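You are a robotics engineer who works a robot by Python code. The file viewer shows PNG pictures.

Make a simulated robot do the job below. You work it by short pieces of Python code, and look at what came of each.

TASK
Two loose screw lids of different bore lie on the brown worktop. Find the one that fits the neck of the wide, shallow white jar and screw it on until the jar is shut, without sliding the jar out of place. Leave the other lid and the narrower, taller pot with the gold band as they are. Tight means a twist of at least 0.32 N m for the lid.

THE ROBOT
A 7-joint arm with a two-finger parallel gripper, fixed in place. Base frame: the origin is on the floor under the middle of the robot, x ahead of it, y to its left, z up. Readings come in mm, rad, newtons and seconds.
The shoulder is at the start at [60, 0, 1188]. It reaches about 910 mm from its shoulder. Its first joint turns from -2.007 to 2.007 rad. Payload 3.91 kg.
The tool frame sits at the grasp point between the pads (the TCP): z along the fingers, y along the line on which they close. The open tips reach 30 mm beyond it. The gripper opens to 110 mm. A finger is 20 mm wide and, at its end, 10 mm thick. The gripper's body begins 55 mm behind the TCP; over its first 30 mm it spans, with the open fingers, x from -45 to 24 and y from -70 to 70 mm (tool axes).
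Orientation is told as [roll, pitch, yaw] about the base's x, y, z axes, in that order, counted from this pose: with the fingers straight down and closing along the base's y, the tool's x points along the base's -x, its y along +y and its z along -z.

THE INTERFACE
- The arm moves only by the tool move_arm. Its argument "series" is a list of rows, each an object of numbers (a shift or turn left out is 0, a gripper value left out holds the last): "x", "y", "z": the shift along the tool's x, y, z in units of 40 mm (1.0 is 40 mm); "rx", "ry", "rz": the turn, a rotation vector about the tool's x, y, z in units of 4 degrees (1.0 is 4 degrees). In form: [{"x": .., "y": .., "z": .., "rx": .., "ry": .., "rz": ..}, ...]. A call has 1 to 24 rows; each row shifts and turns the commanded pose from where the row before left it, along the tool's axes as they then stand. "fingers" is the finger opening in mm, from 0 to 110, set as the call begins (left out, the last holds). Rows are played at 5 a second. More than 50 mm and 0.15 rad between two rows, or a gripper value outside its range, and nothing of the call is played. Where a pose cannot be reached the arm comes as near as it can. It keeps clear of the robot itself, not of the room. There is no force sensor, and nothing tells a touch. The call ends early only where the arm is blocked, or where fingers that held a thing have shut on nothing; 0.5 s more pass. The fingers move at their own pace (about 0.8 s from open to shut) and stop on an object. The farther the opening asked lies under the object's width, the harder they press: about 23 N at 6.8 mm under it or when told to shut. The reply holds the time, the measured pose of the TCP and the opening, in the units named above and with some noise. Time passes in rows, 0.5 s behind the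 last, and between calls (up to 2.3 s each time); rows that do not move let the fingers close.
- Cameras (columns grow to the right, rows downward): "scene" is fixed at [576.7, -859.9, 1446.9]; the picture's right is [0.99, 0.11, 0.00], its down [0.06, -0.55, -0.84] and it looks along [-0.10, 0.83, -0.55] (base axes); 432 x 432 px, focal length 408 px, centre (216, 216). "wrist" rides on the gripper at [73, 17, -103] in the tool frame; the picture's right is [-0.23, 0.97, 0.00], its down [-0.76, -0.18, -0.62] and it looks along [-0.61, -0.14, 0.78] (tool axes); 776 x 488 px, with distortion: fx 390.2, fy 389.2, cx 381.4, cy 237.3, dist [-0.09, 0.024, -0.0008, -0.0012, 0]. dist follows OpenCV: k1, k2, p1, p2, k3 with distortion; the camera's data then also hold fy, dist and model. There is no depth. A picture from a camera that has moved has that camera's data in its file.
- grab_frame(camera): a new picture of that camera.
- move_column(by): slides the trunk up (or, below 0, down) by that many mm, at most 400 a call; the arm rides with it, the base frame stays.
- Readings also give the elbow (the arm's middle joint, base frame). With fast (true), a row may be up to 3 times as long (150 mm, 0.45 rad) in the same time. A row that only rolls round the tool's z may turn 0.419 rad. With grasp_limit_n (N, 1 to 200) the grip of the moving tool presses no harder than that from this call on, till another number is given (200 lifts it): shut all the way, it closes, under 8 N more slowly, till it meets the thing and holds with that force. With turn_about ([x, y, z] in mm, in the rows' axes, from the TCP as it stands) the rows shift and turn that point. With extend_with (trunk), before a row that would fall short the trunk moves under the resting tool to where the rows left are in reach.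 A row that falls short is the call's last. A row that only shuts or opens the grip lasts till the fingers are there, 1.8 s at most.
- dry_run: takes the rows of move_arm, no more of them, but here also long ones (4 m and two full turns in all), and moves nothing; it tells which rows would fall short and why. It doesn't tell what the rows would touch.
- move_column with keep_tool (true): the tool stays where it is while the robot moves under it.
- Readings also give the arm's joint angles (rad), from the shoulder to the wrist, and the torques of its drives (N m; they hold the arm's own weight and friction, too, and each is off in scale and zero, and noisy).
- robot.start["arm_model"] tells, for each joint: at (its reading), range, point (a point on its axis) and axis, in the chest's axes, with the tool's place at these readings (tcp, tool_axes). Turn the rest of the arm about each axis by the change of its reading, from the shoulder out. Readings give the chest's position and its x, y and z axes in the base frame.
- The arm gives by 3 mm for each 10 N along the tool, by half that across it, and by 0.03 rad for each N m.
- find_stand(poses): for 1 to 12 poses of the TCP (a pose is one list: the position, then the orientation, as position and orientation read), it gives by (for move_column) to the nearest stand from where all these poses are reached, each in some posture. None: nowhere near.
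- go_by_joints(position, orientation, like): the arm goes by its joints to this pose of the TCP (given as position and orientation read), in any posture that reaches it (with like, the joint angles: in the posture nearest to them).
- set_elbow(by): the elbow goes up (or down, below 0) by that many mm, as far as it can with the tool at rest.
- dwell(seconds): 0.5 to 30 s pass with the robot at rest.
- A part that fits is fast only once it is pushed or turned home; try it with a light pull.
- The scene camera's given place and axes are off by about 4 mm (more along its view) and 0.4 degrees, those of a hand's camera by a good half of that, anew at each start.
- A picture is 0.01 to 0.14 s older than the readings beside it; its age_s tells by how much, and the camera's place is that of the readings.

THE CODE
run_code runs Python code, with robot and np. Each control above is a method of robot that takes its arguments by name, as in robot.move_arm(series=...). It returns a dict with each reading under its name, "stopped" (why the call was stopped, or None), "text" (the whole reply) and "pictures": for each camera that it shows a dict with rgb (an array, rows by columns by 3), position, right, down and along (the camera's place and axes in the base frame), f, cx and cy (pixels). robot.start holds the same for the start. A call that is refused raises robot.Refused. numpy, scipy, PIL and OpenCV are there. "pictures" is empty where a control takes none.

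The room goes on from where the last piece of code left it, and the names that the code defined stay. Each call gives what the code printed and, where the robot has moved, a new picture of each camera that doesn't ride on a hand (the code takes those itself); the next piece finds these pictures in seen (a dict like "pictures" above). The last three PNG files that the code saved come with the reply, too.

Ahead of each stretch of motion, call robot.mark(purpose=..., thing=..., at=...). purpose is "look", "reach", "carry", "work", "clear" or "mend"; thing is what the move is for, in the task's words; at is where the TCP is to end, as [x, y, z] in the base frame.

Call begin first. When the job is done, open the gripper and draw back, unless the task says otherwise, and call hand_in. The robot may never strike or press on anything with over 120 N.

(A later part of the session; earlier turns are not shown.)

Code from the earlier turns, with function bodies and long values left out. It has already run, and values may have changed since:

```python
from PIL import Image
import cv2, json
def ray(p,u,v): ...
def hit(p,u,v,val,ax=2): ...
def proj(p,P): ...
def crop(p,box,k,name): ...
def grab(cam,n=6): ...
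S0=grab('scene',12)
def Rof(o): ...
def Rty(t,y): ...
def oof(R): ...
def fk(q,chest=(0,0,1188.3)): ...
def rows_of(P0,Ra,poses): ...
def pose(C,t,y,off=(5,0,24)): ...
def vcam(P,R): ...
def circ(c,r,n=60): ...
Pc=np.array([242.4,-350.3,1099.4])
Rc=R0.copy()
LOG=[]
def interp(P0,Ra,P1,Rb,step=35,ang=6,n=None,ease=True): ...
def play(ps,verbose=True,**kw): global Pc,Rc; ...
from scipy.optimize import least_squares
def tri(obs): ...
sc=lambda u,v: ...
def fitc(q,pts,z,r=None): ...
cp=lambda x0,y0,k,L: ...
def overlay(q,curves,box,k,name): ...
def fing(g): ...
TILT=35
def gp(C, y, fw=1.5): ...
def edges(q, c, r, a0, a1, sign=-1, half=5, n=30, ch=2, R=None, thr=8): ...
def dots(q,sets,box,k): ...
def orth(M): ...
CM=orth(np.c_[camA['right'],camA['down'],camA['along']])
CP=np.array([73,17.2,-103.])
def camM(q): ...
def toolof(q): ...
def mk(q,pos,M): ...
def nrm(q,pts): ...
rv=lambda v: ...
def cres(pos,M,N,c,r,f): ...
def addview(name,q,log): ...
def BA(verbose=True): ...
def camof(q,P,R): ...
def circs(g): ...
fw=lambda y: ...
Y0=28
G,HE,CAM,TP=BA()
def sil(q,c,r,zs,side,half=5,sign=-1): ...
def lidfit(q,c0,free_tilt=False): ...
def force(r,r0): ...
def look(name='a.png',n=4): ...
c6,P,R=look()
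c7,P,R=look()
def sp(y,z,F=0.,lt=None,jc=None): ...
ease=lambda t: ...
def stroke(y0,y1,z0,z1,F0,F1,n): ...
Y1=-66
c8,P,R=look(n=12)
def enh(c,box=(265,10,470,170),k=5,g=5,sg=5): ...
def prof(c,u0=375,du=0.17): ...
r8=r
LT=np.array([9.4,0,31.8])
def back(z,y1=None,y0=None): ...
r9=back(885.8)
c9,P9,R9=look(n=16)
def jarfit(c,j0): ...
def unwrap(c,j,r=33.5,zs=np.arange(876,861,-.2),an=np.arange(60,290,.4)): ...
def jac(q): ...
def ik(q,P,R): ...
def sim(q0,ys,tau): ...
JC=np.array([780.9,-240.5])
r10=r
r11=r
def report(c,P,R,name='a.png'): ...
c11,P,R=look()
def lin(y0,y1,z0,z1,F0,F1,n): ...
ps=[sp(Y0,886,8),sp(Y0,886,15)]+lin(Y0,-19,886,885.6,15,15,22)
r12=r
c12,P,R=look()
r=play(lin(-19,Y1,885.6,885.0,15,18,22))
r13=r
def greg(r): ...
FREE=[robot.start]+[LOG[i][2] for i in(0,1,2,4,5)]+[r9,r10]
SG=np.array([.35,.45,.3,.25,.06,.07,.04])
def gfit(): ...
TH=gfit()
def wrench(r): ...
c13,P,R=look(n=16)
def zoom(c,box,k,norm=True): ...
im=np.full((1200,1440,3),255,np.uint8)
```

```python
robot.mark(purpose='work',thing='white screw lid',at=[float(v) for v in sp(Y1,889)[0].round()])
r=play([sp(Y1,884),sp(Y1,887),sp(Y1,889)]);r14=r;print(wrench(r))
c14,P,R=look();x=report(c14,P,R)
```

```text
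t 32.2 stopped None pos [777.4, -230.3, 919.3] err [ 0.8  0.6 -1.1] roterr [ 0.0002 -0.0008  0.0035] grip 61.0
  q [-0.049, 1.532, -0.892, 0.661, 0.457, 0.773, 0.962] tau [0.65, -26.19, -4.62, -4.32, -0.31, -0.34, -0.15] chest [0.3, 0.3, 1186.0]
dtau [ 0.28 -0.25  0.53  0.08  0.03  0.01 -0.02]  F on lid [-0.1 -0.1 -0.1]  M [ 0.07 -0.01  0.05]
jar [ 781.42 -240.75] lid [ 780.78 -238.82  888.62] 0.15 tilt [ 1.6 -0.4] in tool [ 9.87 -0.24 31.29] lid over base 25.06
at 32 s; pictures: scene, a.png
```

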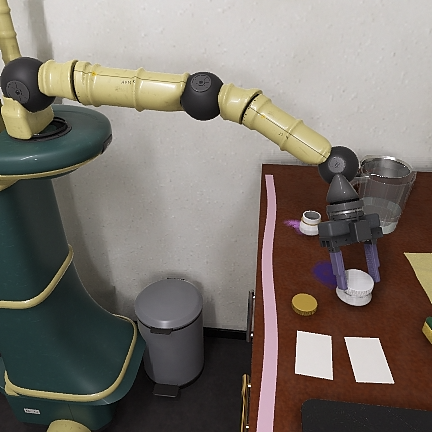

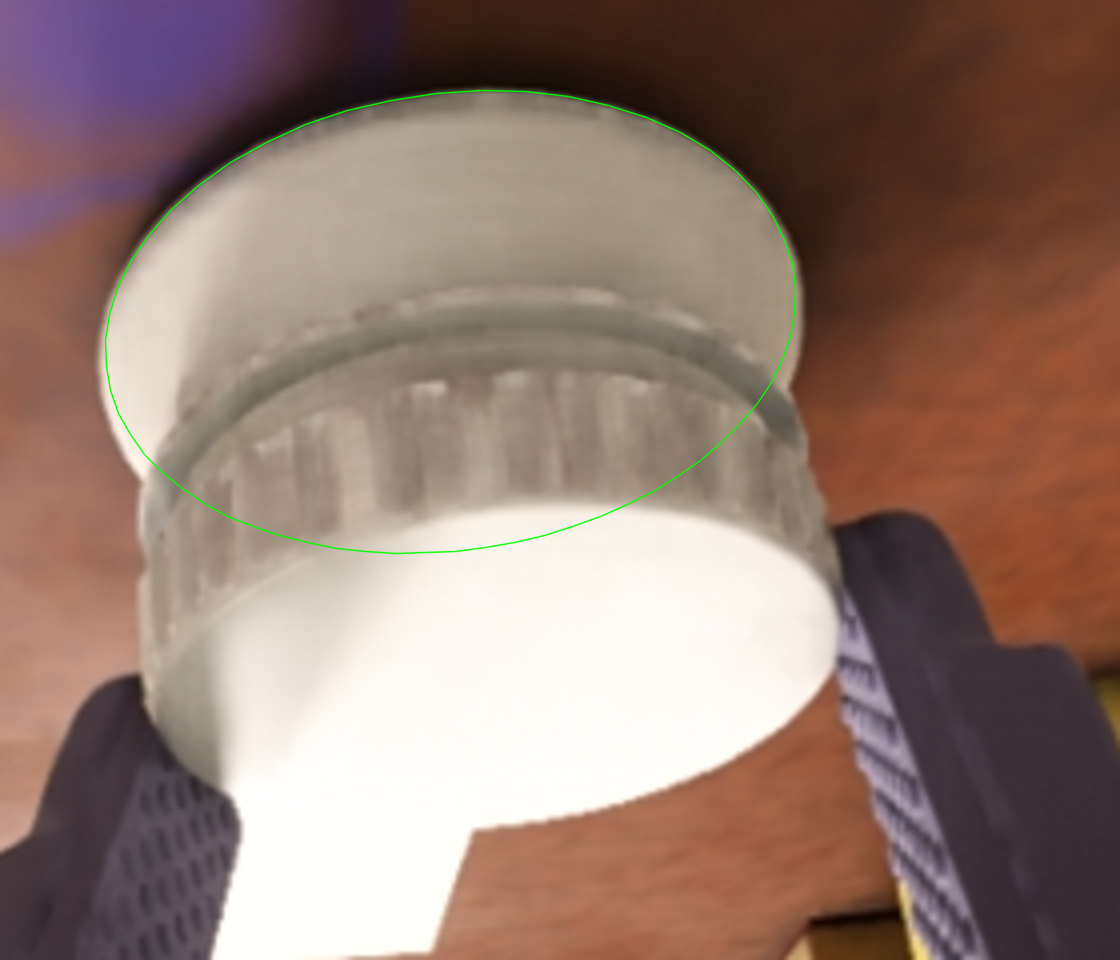

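```python
JC=np.array([777.9,-245.5])
robot.mark(purpose='mend',thing='wide, shallow white jar',at=[float(v) for v in sp(Y1,885.3)[0].round()])
r=play([sp(Y1,888.6),sp(Y1,886.8),sp(Y1,885.3)]);print(wrench(r))
c15,P,R=look();x=report(c15,P,R,'b.png')
robot.mark(purpose='clear',thing='white screw lid',at=[float(v) for v in sp(Y1,885.3)[0].round()])
r=play([sp(Y1,885.3)],fingers=92);print(wrench(r));FREE.append(r)
c16,P,R=look();x=report(c16,P,R,'b.png')
ps=stroke(Y1,Y0,885.3,886.4,0,0,16)
robot.mark(purpose='reach',thing='white screw lid',at=[float(v) for v in ps[-1][0].round()])
r=play(ps);FREE.append(r);TH=gfit()
c17,P,R=look();x=report(c17,P,R)
```

```text
t 33.1 stopped None pos [773.7, -235.8, 916.5] err [ 0.1  0.1 -0.2] roterr [-0.0038 -0.0017  0.0009] grip 61.0
  q [-0.047, 1.532, -0.888, 0.679, 0.457, 0.756, 0.953] tau [0.38, -23.49, -4.66, -4.09, -0.02, -0.17, -0.1] chest [0.1, 0.3, 1186.1]
dtau [0.01 2.38 0.57 0.29 0.31 0.18 0.03]  F on lid [ 0.6 -0.  -3.2]  M [ 0.04  0.03 -0.04]
jar [ 777.71 -243.89] lid [ 777.76 -244.29  885.6 ] 0.25 tilt [ 0.4 -1. ] in tool [10.   -0.24 31.06] lid over base 24.86
t 33.7 stopped None pos [775.1, -235.5, 914.1] err [ 1.5  0.4 -2.6] roterr [-0.0039  0.001   0.0022] grip 91.9
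  q [-0.047, 1.536, -0.89, 0.677, 0.456, 0.756, 0.955] tau [0.51, -26.13, -4.98, -4.8, -0.22, -0.37, -0.16] chest [0.3, 0.2, 1186.0]
dtau [ 0.14 -0.26  0.25 -0.44  0.11 -0.02 -0.03]  F on lid [0.3 0.2 0.2]  M [0.12 0.02 0.05]
jar [ 777.85 -243.6 ] lid [ 775.99 -238.74  888.02] 0.55 tilt [-31.6 -17.8] in tool [12.17  0.06 24.89] lid over base 21.27
t 37.5 stopped None pos [768.6, -250.6, 916.6] err [ 0.  -0.2 -1.2] roterr [-0.0021  0.0021 -0.0033] grip 91.9
  q [0.614, 1.457, 0.518, 0.679, 0.037, 0.726, -1.14] tau [-0.17, -25.59, 2.19, -6.77, 0.5, -0.24, -0.14] chest [0.2, 0.2, 1185.6]
jar [ 779.01 -240.28] lid [ 778.84 -240.3   886.34] 0.18 tilt [-2.8 -2.1] in tool [ 6.97  3.8  32.56] lid over base 24.92
at 37 s; pictures: scene, b.png, a.png
```

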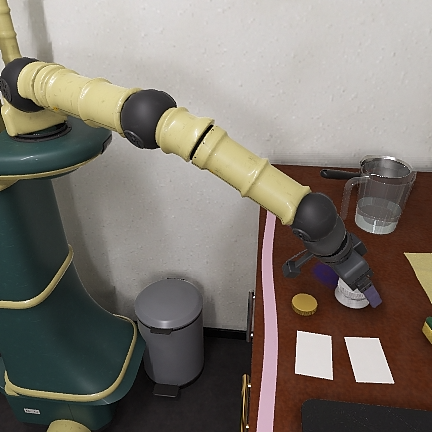

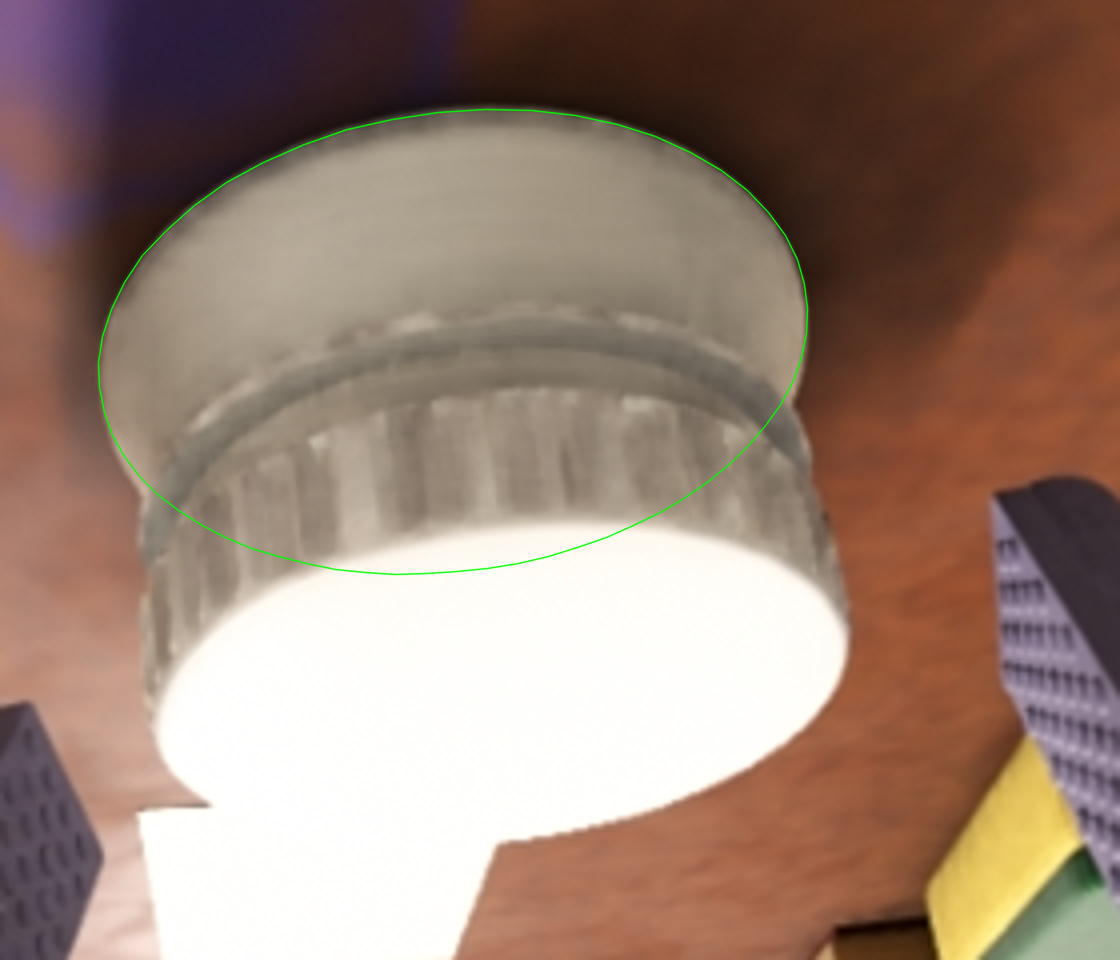

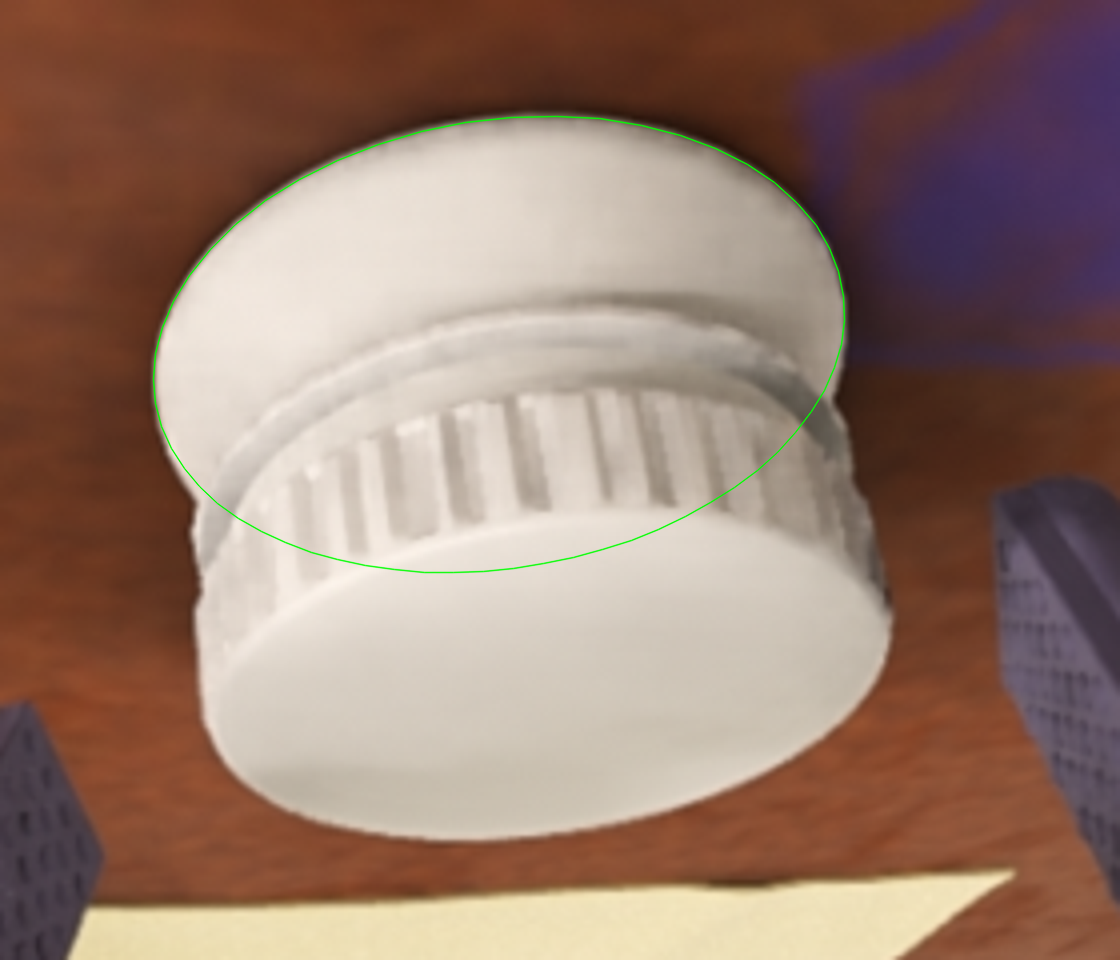

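```python
def topview(c,x0=640,x1=940,y0=-400,y1=-80,k=2):
    X,Y=np.meshgrid(np.arange(x0,x1,1/k),np.arange(y1,y0,-1/k));Pw=np.c_[X.ravel(),Y.ravel(),0*X.ravel()+G['zt']]
    pp=proj(c,Pw);D=Pw-c['position'];ok=(D@c['along'])/np.linalg.norm(D,axis=1)>0.6;pp[~ok]=-99
    return cv2.remap(c['f32'],(pp[:,0]-.5).reshape(X.shape).astype(np.float32),(pp[:,1]-.5).reshape(X.shape).astype(np.float32),cv2.INTER_LINEAR)
tv=[topview(c,690,790,-250,-130,4) for c in(CAM['W1'],CAM['W2'],c7,c8,c9,c11,c12,c13,c16,c17)]
def show(t):
    a=t[...,2]/(t[...,0]+8);a=np.clip((a-.2)*200,0,255).astype(np.uint8);a=np.dstack([a]*3);a[::40,:,1]=160;a[:,::40,1]=160;return a
Image.fromarray(np.vstack([np.hstack([show(t) for t in tv[:5]]),np.hstack([show(t) for t in tv[5:]])])).save('a.png')
S1=grab('scene',8)
Image.fromarray(np.hstack([zoom(q,(325,265,385,320),12,False) for q in(S0,S1)])).save('b.png')
print('cloth corner',hit(CAM['W1'],306.5,216.7,G['zt']+.3),hit(c8,589,148,G['zt']+.3))
print('paper',hit(CAM['W1'],98.5,89,G['zt']+.3),hit(c8,134.5,198.7,G['zt']+.3),hit(CAM['W1'],151.5,140.5,G['zt']+.3),hit(c8,243.5,199,G['zt']+.3))
for q in(S0,S1):
    c=dict(CAM['S0']);c['f32']=q['f32'];cj,rj=circs(G)['jb'];eb=edges(c,cj,rj,125,235,half=3.5);print(fitc(c,eb,cj[2],rj))
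```

```text
cloth corner [ 929.39068948 -283.56431789  859.76526436] [ 924.91864818 -284.69848125  859.76526436]
paper [ 666.00518602 -340.63201895  859.76526436] [ 666.07745871 -341.26821045  859.76526436] [ 726.41481104 -346.68452012  859.76526436] [ 724.75540817 -346.85933397  859.76526436]
(array([ 778.11, -245.16,   30.  ]), np.float64(0.28))
(array([ 778.98, -240.59,   30.  ]), np.float64(0.31))
at 37 s; pictures: a.png, b.png
```

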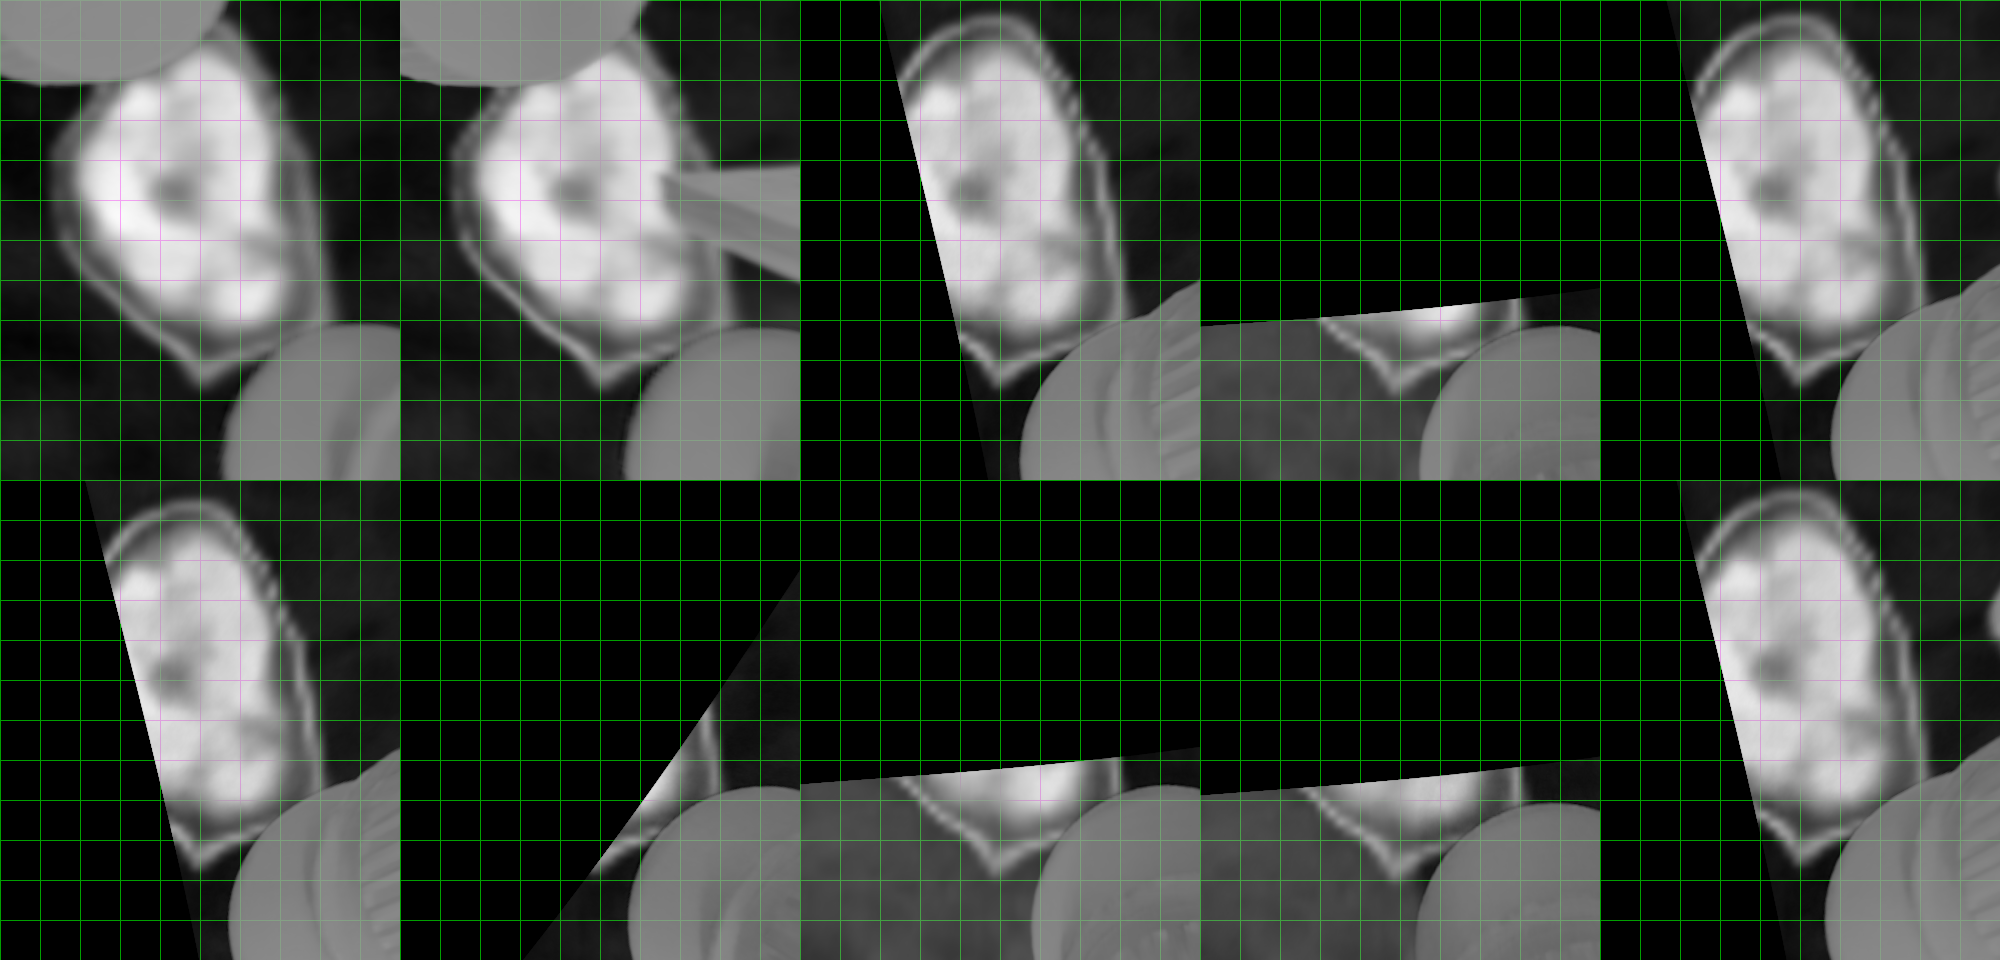

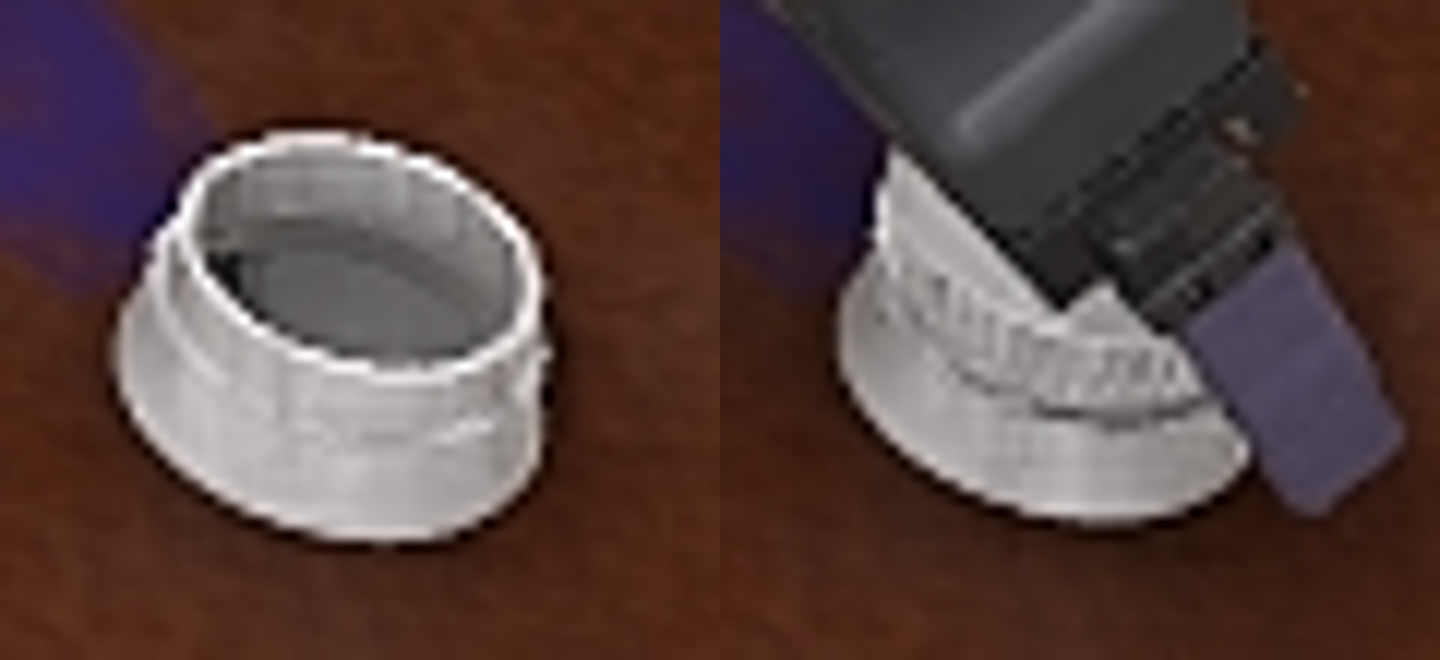

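```python
LT=np.array([9.0,0,32.2])
P1=Pc+Rc@(R.T@(x[:3]-P)-LT); C0=P1+Rc@LT; print(C0); JC=C0[:2].copy()
robot.mark(purpose='reach',thing='white screw lid',at=[float(v) for v in P1.round()])
r=play([(P1,Rc)],fingers=76);FREE.append(r)
r=play([(P1,Rc)],fingers=0)
c18,P,R=look();x=report(c18,P,R,'b.png')
def sq(y,d):
    t=(Y0-y)/(Y0-Y1);R=Rty(TILT,y);return C0+np.array([-1.5,-4,0])*t-[0,0,d]-R@LT,R
robot.mark(purpose='work',thing='white screw lid',at=[float(v) for v in sq(Y1,1)[0].round()])
r=play([sq(Y0,d) for d in(4,8,11.5,14)]);r19=r;print(wrench(r))
c19,P,R=look();x=report(c19,P,R)
```

```text
[ 778.25564143 -241.00181807  887.16491698]
t 38.2 stopped None pos [770.1, -247.5, 918.3] err [ 1.6 -1.3 -0.4] roterr [-0.0021  0.0021 -0.0013] grip 76.0
  q [0.614, 1.447, 0.517, 0.702, 0.037, 0.712, -1.134] tau [0.09, -25.87, 2.62, -6.61, 0.51, -0.1, -0.2] chest [0.4, 0.0, 1185.6]
t 39.3 stopped None pos [769.7, -247.0, 918.2] err [ 1.2 -0.8 -0.5] roterr [-0.0013  0.0025 -0.0027] grip 61.6
  q [0.616, 1.445, 0.517, 0.707, 0.037, 0.71, -1.134] tau [0.36, -25.91, 2.69, -6.48, 0.46, -0.13, -0.09] chest [0.3, 0.1, 1185.6]
jar [ 778.6  -241.28] lid [ 778.81 -241.14  885.89] 0.19 tilt [-1.9  0.7] in tool [ 9.31 -0.18 32.86] lid over base 24.92
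t 40.3 stopped None pos [769.7, -247.5, 917.8] err [ 1.2 -1.3 13.1] roterr [ 0.0023 -0.0114 -0.005 ] grip 61.6
  q [0.618, 1.459, 0.525, 0.689, 0.042, 0.71, -1.145] tau [1.69, -12.14, -2.15, -1.43, -1.19, 0.32, -0.18] chest [-1.4, 2.1, 1187.8]
dtau [ 1.36 13.99 -4.92  4.9  -1.68  0.58 -0.05]  F on lid [  1.1  -2.4 -19.9]  M [ 0.06 -0.01  0.06]
jar [ 776.79 -242.16] lid [ 779.24 -241.27  882.99] 0.27 tilt [-2.4 -2.9] in tool [ 9.56 -0.15 32.34] lid over base 24.64
at 40 s; pictures: scene, b.png, a.png
```

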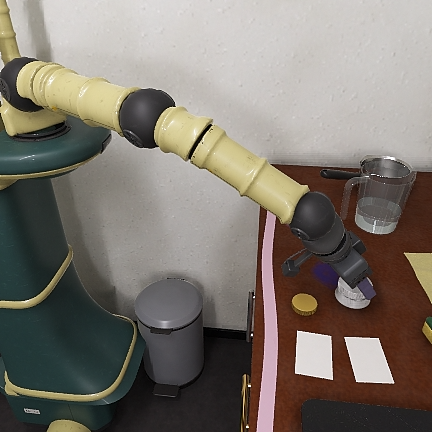

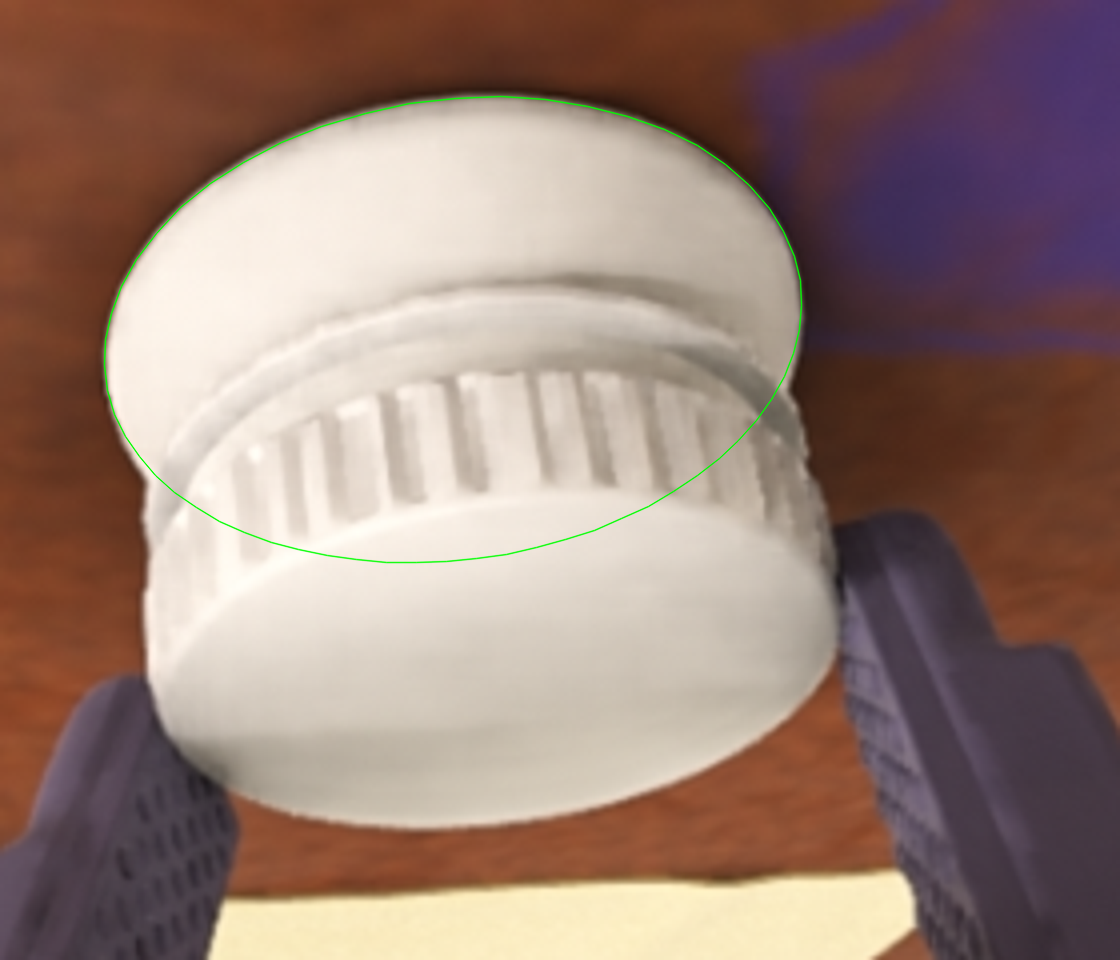

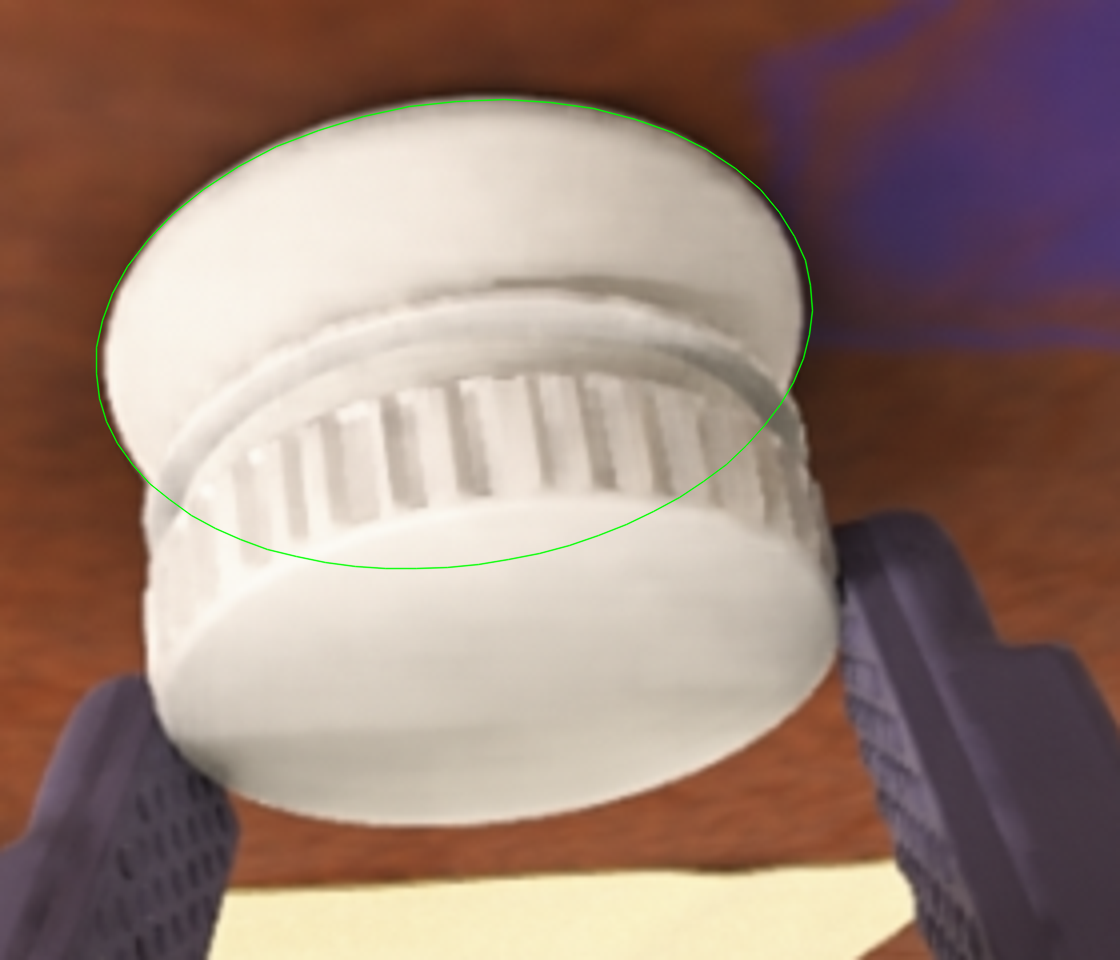

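```python
def turn(y0,y1,d0,d1,n=20):
    w_=np.ones(n);w_[0]=.6;w_[-2:]=[.7,.4];t=np.cumsum(w_)/w_.sum()
    r=play([sq(y0+(y1-y0)*a,d0+(d1-d0)*a) for a in t]);print(wrench(r));return r
r20=turn(Y0,-19,14,15)
c20,P,R=look();x=report(c20,P,R)
def scenejar():
    q=grab('scene',4);c=dict(CAM['S0']);c['f32']=q['f32'];cj,rj=circs(G)['jb'];eb=edges(c,np.r_[JC,cj[2]],rj,125,235,half=3.5)
    X=np.array([hit(c,u,v,cj[2]) for u,v in eb])[:,:2]
    f=least_squares(lambda a:np.linalg.norm(X-a,axis=1)-rj,JC,loss='cauchy',f_scale=.4);print('scene jar',f.x.round(2),'(start 778.1 -245.2)');return q
S2=scenejar()
```

```text
t 44.7 stopped None pos [768.1, -240.6, 915.3] err [ 1.1 -1.2 11.6] roterr [-0.0109 -0.0218  0.0023] grip 61.6
  q [0.283, 1.253, -0.087, 1.101, 0.328, 0.161, -0.262] tau [0.4, -9.93, -0.89, 1.23, 0.11, 1.79, -0.07] chest [-1.2, 1.9, 1187.6]
dtau [ 0.07 15.35  0.19  8.01 -0.02  2.44  0.06]  F on lid [  0.1  -0.3 -20.7]  M [-0.09 -0.08 -0.14]
jar [ 775.12 -241.55] lid [ 774.89 -241.36  882.7 ] 0.58 tilt [-21.6 -27. ] in tool [11.91  0.62 28.69] lid over base 21.34
scene jar [ 779.22 -242.14] (start 778.1 -245.2)
at 45 s; pictures: scene, a.png
```

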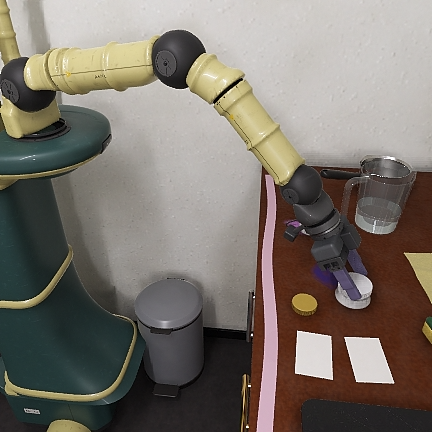

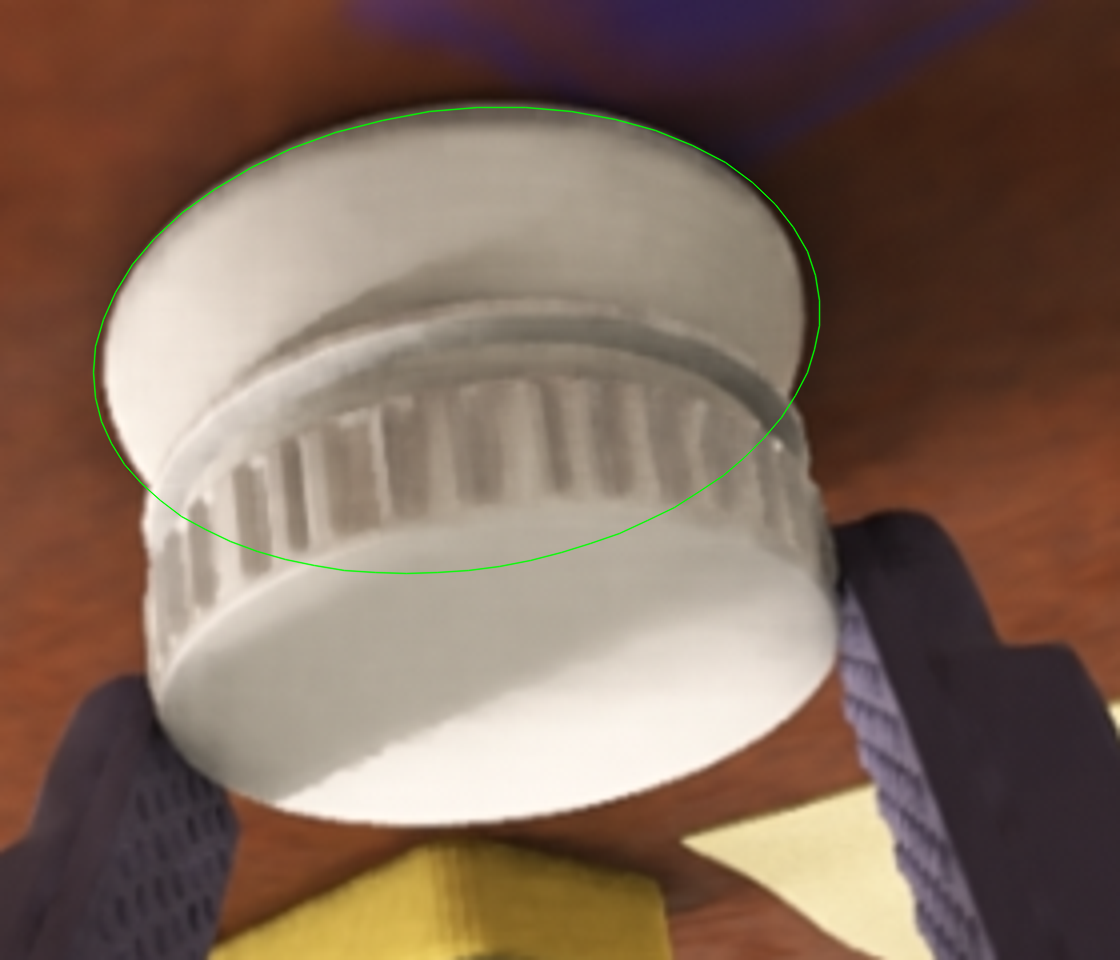

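```python
r21=turn(-19,Y1,15,16)
c21,P,R=look();x=report(c21,P,R)
S3=scenejar()
def profplot(cs_,name='b.png'):
    im=np.full((600,1440,3),255,np.uint8)
    for c,col in zip(cs_,((0,0,255),(0,160,0),(255,0,0),(0,0,0),(200,0,200))):
        v,y=prof(c);cv2.polylines(im,[np.c_[(v-10)*12,600-y*2.4].astype(np.int32)],False,col,1,cv2.LINE_AA)
    Image.fromarray(im).save(name)
profplot((c12,c13,c20,c21))
```

```text
t 49.1 stopped None pos [772.8, -233.4, 917.2] err [ 0.6  1.5 14.5] roterr [-0.0186 -0.0101  0.0011] grip 61.6
  q [-0.061, 1.553, -0.946, 0.675, 0.508, 0.757, 0.953] tau [-1.3, -10.0, 2.24, -0.89, 1.9, 1.19, 0.07] chest [-1.5, 1.8, 1187.6]
dtau [-1.64 15.84  7.52  3.25  2.17  1.58  0.2 ]  F on lid [  1.8   2.1 -23.3]  M [-0.01  0.02 -0.23]
jar [ 776.66 -240.68] lid [ 776.61 -239.19  882.69] 1.07 tilt [-37.1 -10.1] in tool [12.52  1.03 28.1 ] lid over base 20.12
scene jar [ 779.31 -241.89] (start 778.1 -245.2)
at 49 s; pictures: scene, a.png, b.png
```

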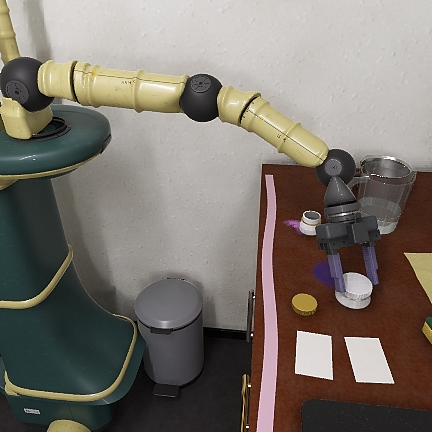

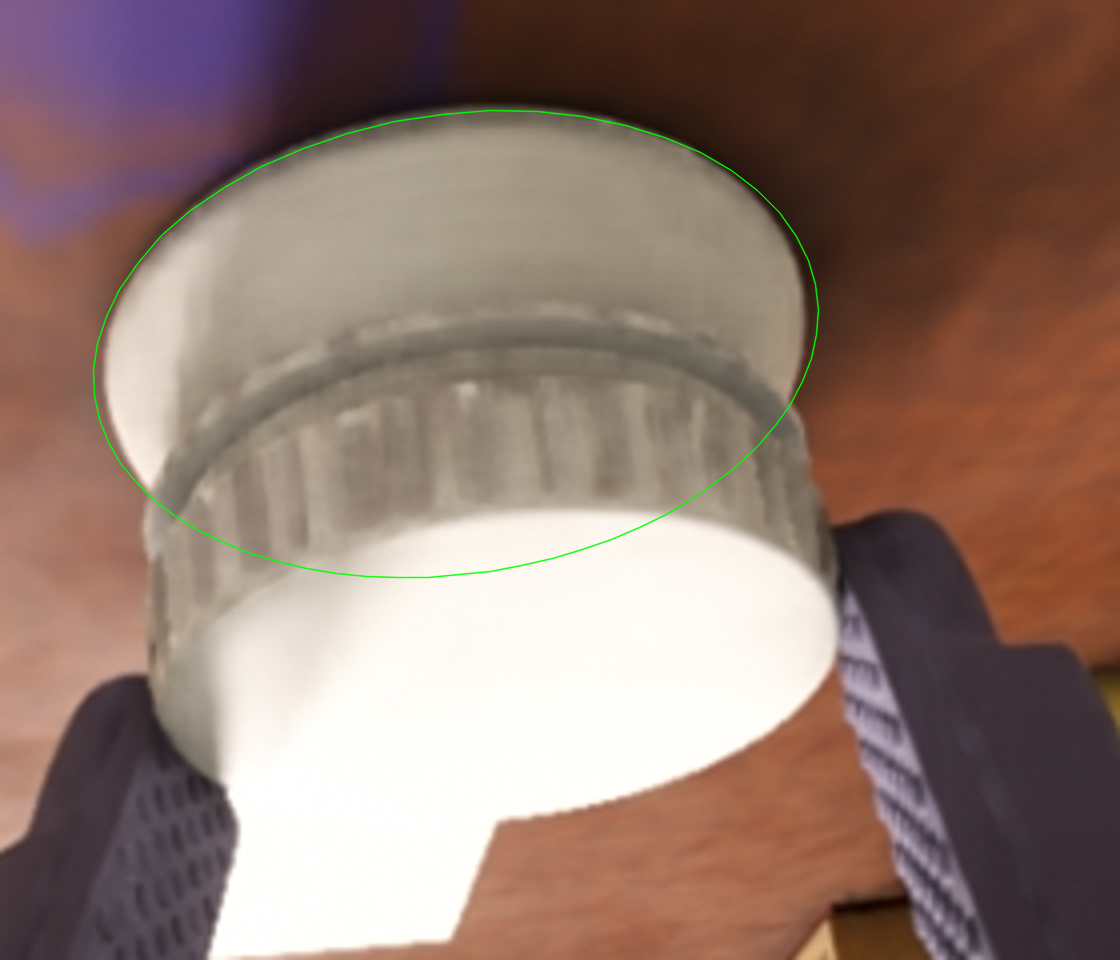

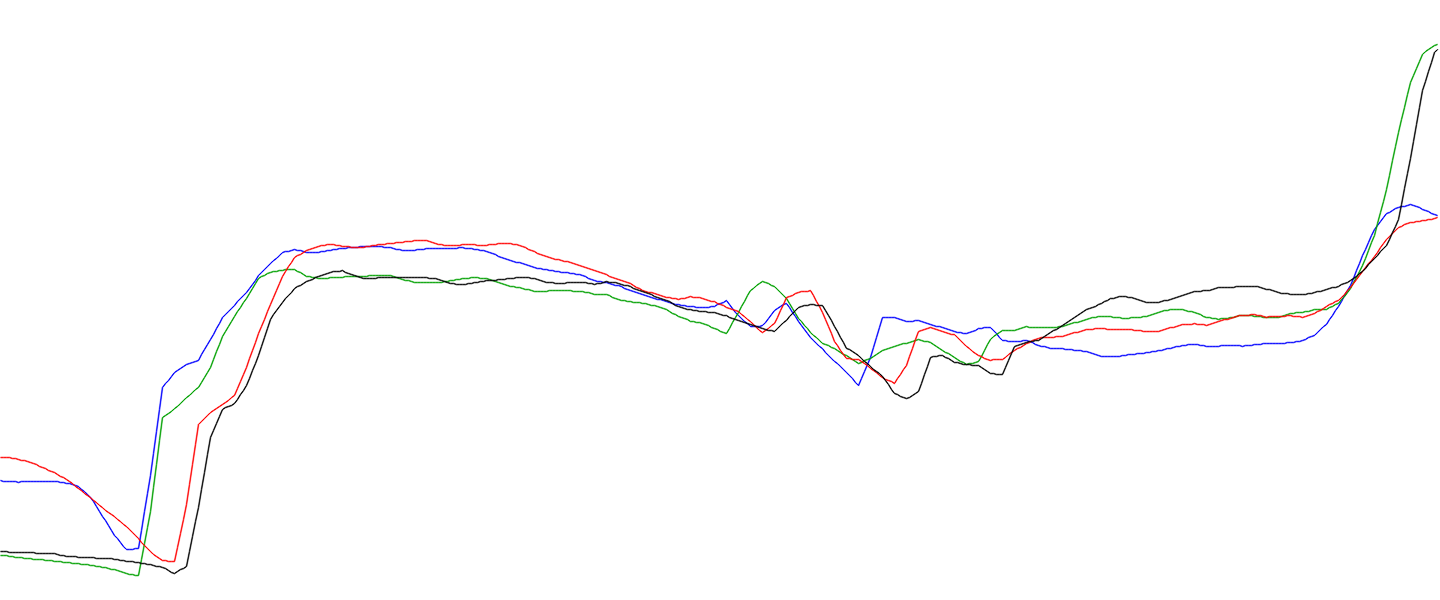

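```python
def regrip(y,d,dfree):
    r=play([sq(y,d+(dfree-d)*a) for a in(.35,.75,1)],verbose=False);print(wrench(r))
    ps=[sq(y,dfree)]*2;n=int(np.ceil((Y0-y)/6.3))
    ps+=[sq(y+(Y0-y)*ease(i/n),dfree) for i in range(1,n+1)]
    robot.mark(purpose='reach',thing='white screw lid',at=[float(v) for v in ps[-1][0].round()])
    r=play(ps,fingers=84);FREE.append(r);return r
r=regrip(Y1,16,1.0);TH=gfit()
c22,P,R=look();x=report(c22,P,R)
S4=scenejar();profplot((c18,c22))
```

```text
dtau [ 0.12  1.58  0.83  0.65  0.28  0.45 -0.04]  F on lid [-1.3  0.5 -2. ]  M [ 0.14 -0.01  0.07]
t 53.9 stopped None pos [768.5, -246.3, 914.7] err [ 0.  -0.1 -3. ] roterr [-0.0026 -0.0004  0.0016] grip 83.6
  q [0.618, 1.447, 0.522, 0.712, 0.031, 0.702, -1.138] tau [-0.32, -26.24, 2.42, -5.98, 0.6, -0.26, -0.11] chest [0.7, 0.3, 1187.3]
jar [ 778.08 -240.89] lid [ 778.04 -240.84  885.08] 0.17 tilt [-2.1 -0.9] in tool [ 8.85 -0.68 31.25] lid over base 23.84
scene jar [ 778.67 -240.47] (start 778.1 -245.2)
at 54 s; pictures: scene, a.png, b.png
```

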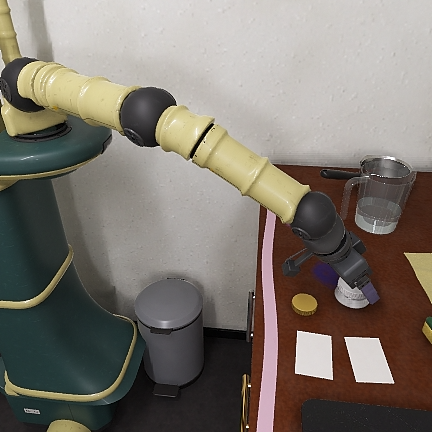

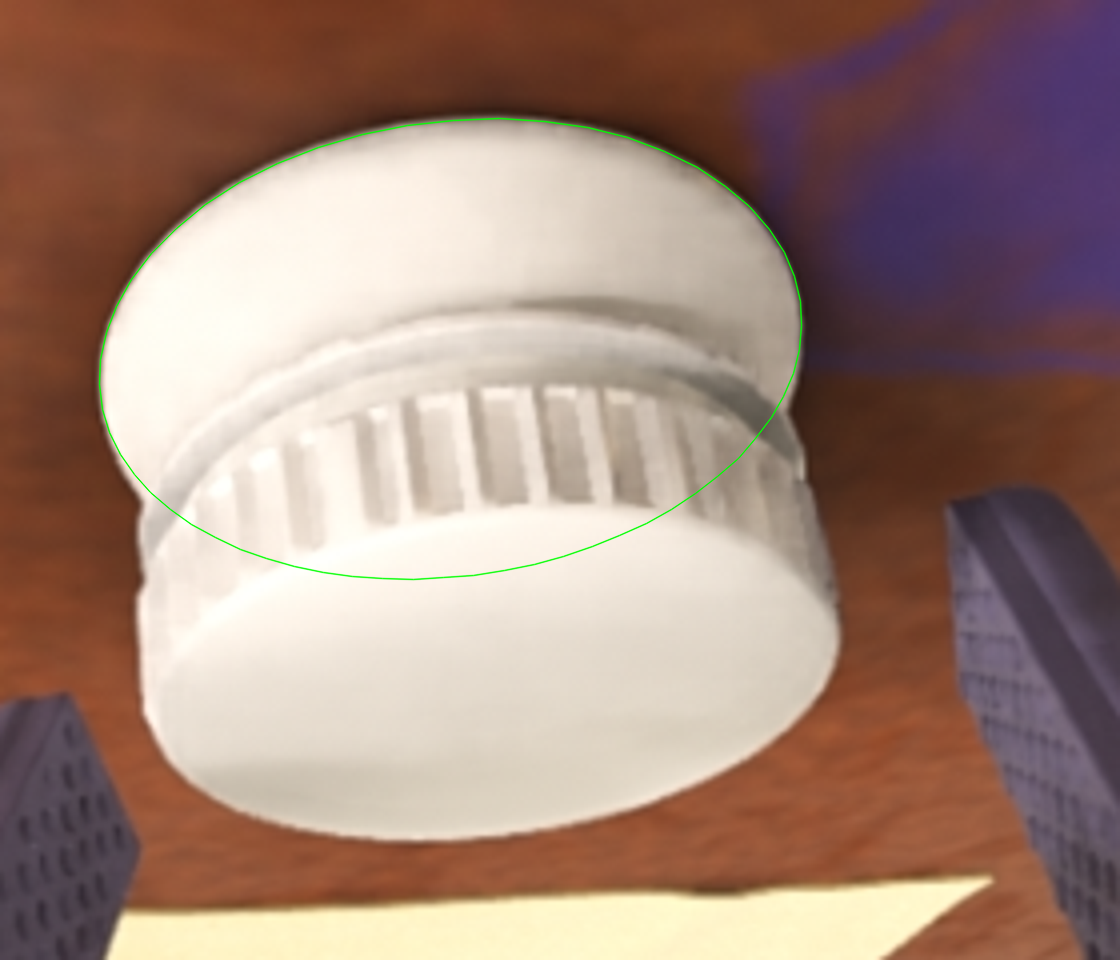

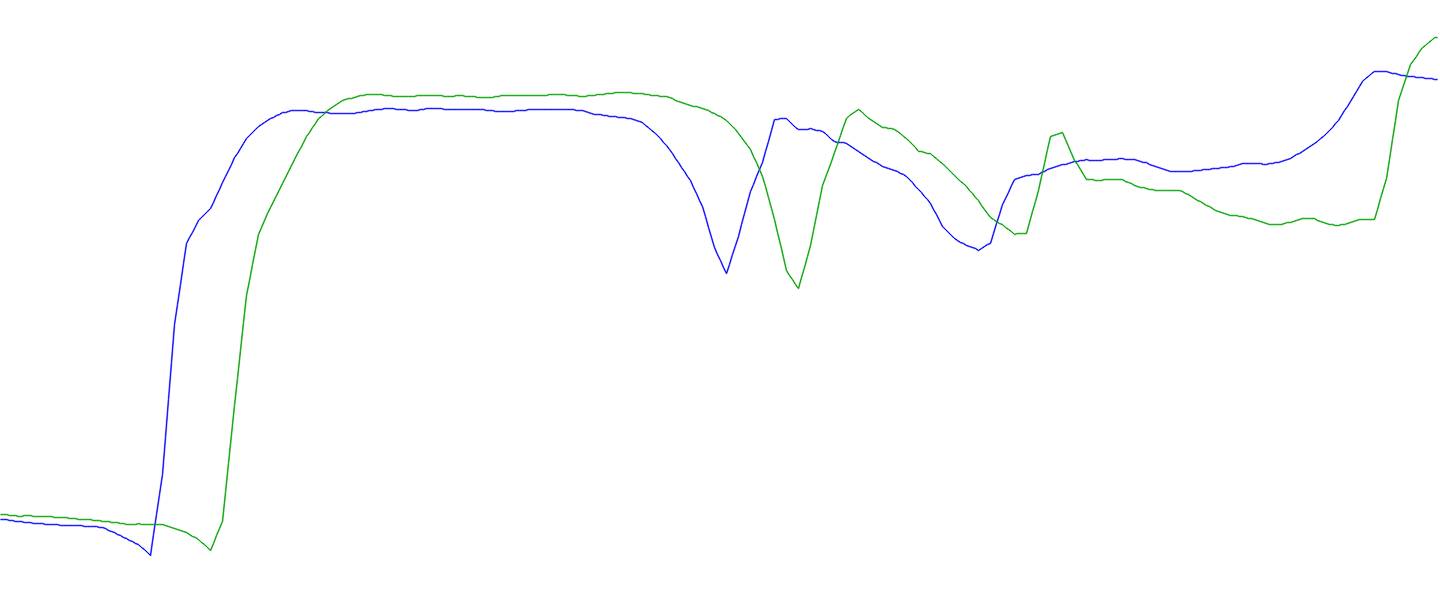

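```python
def grip_press(d0,d1):
    r=play([sq(Y0,d0)],fingers=0,verbose=False);print('grip',r['grip_width'])
    robot.mark(purpose='work',thing='white screw lid',at=[float(v) for v in sq(Y1,d0+1)[0].round()])
    r=play([sq(Y0,d0+(d1-d0)*a) for a in(.28,.58,.83,1)]);print(wrench(r));return r
r23=grip_press(0.3,16.5)
c23,P,R=look()
r24=turn(Y0,-19,16.5,17.5);c24,P,R=look()
Image.fromarray(np.hstack([zoom(c,(260,10,490,225),3,False) for c in(c23,c24)])).save('a.png')
profplot((c12,c20,c24));scenejar();
```

```text
grip 60.9
t 56.0 stopped None pos [769.6, -245.1, 914.8] err [ 1.1  1.1 12.6] roterr [ 0.0045 -0.0102 -0.0003] grip 60.9
  q [0.614, 1.466, 0.531, 0.679, 0.037, 0.717, -1.147] tau [2.55, -11.53, -2.48, -1.53, -1.43, -0.43, -0.31] chest [-2.4, 0.8, 1188.6]
dtau [ 2.29 14.6  -5.21  4.76 -1.95 -0.19 -0.18]  F on lid [  4.4  -4.4 -22.8]  M [ 0.07 -0.09  0.15]
t 60.2 stopped None pos [768.6, -239.8, 915.1] err [ 1.6 -0.4 13.9] roterr [-0.0048 -0.0239  0.0049] grip 60.9
  q [0.291, 1.258, -0.075, 1.098, 0.319, 0.161, -0.262] tau [0.11, -8.98, -0.76, 1.75, 0.13, 1.95, -0.05] chest [-1.9, 0.4, 1188.3]
dtau [-0.15 16.32  0.26  8.53 -0.01  2.59  0.08]  F on lid [  0.2  -0.  -22. ]  M [-0.1  -0.09 -0.17]
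scene jar [ 779.1 -241.6] (start 778.1 -245.2)
at 60 s; pictures: scene, a.png, b.png
```

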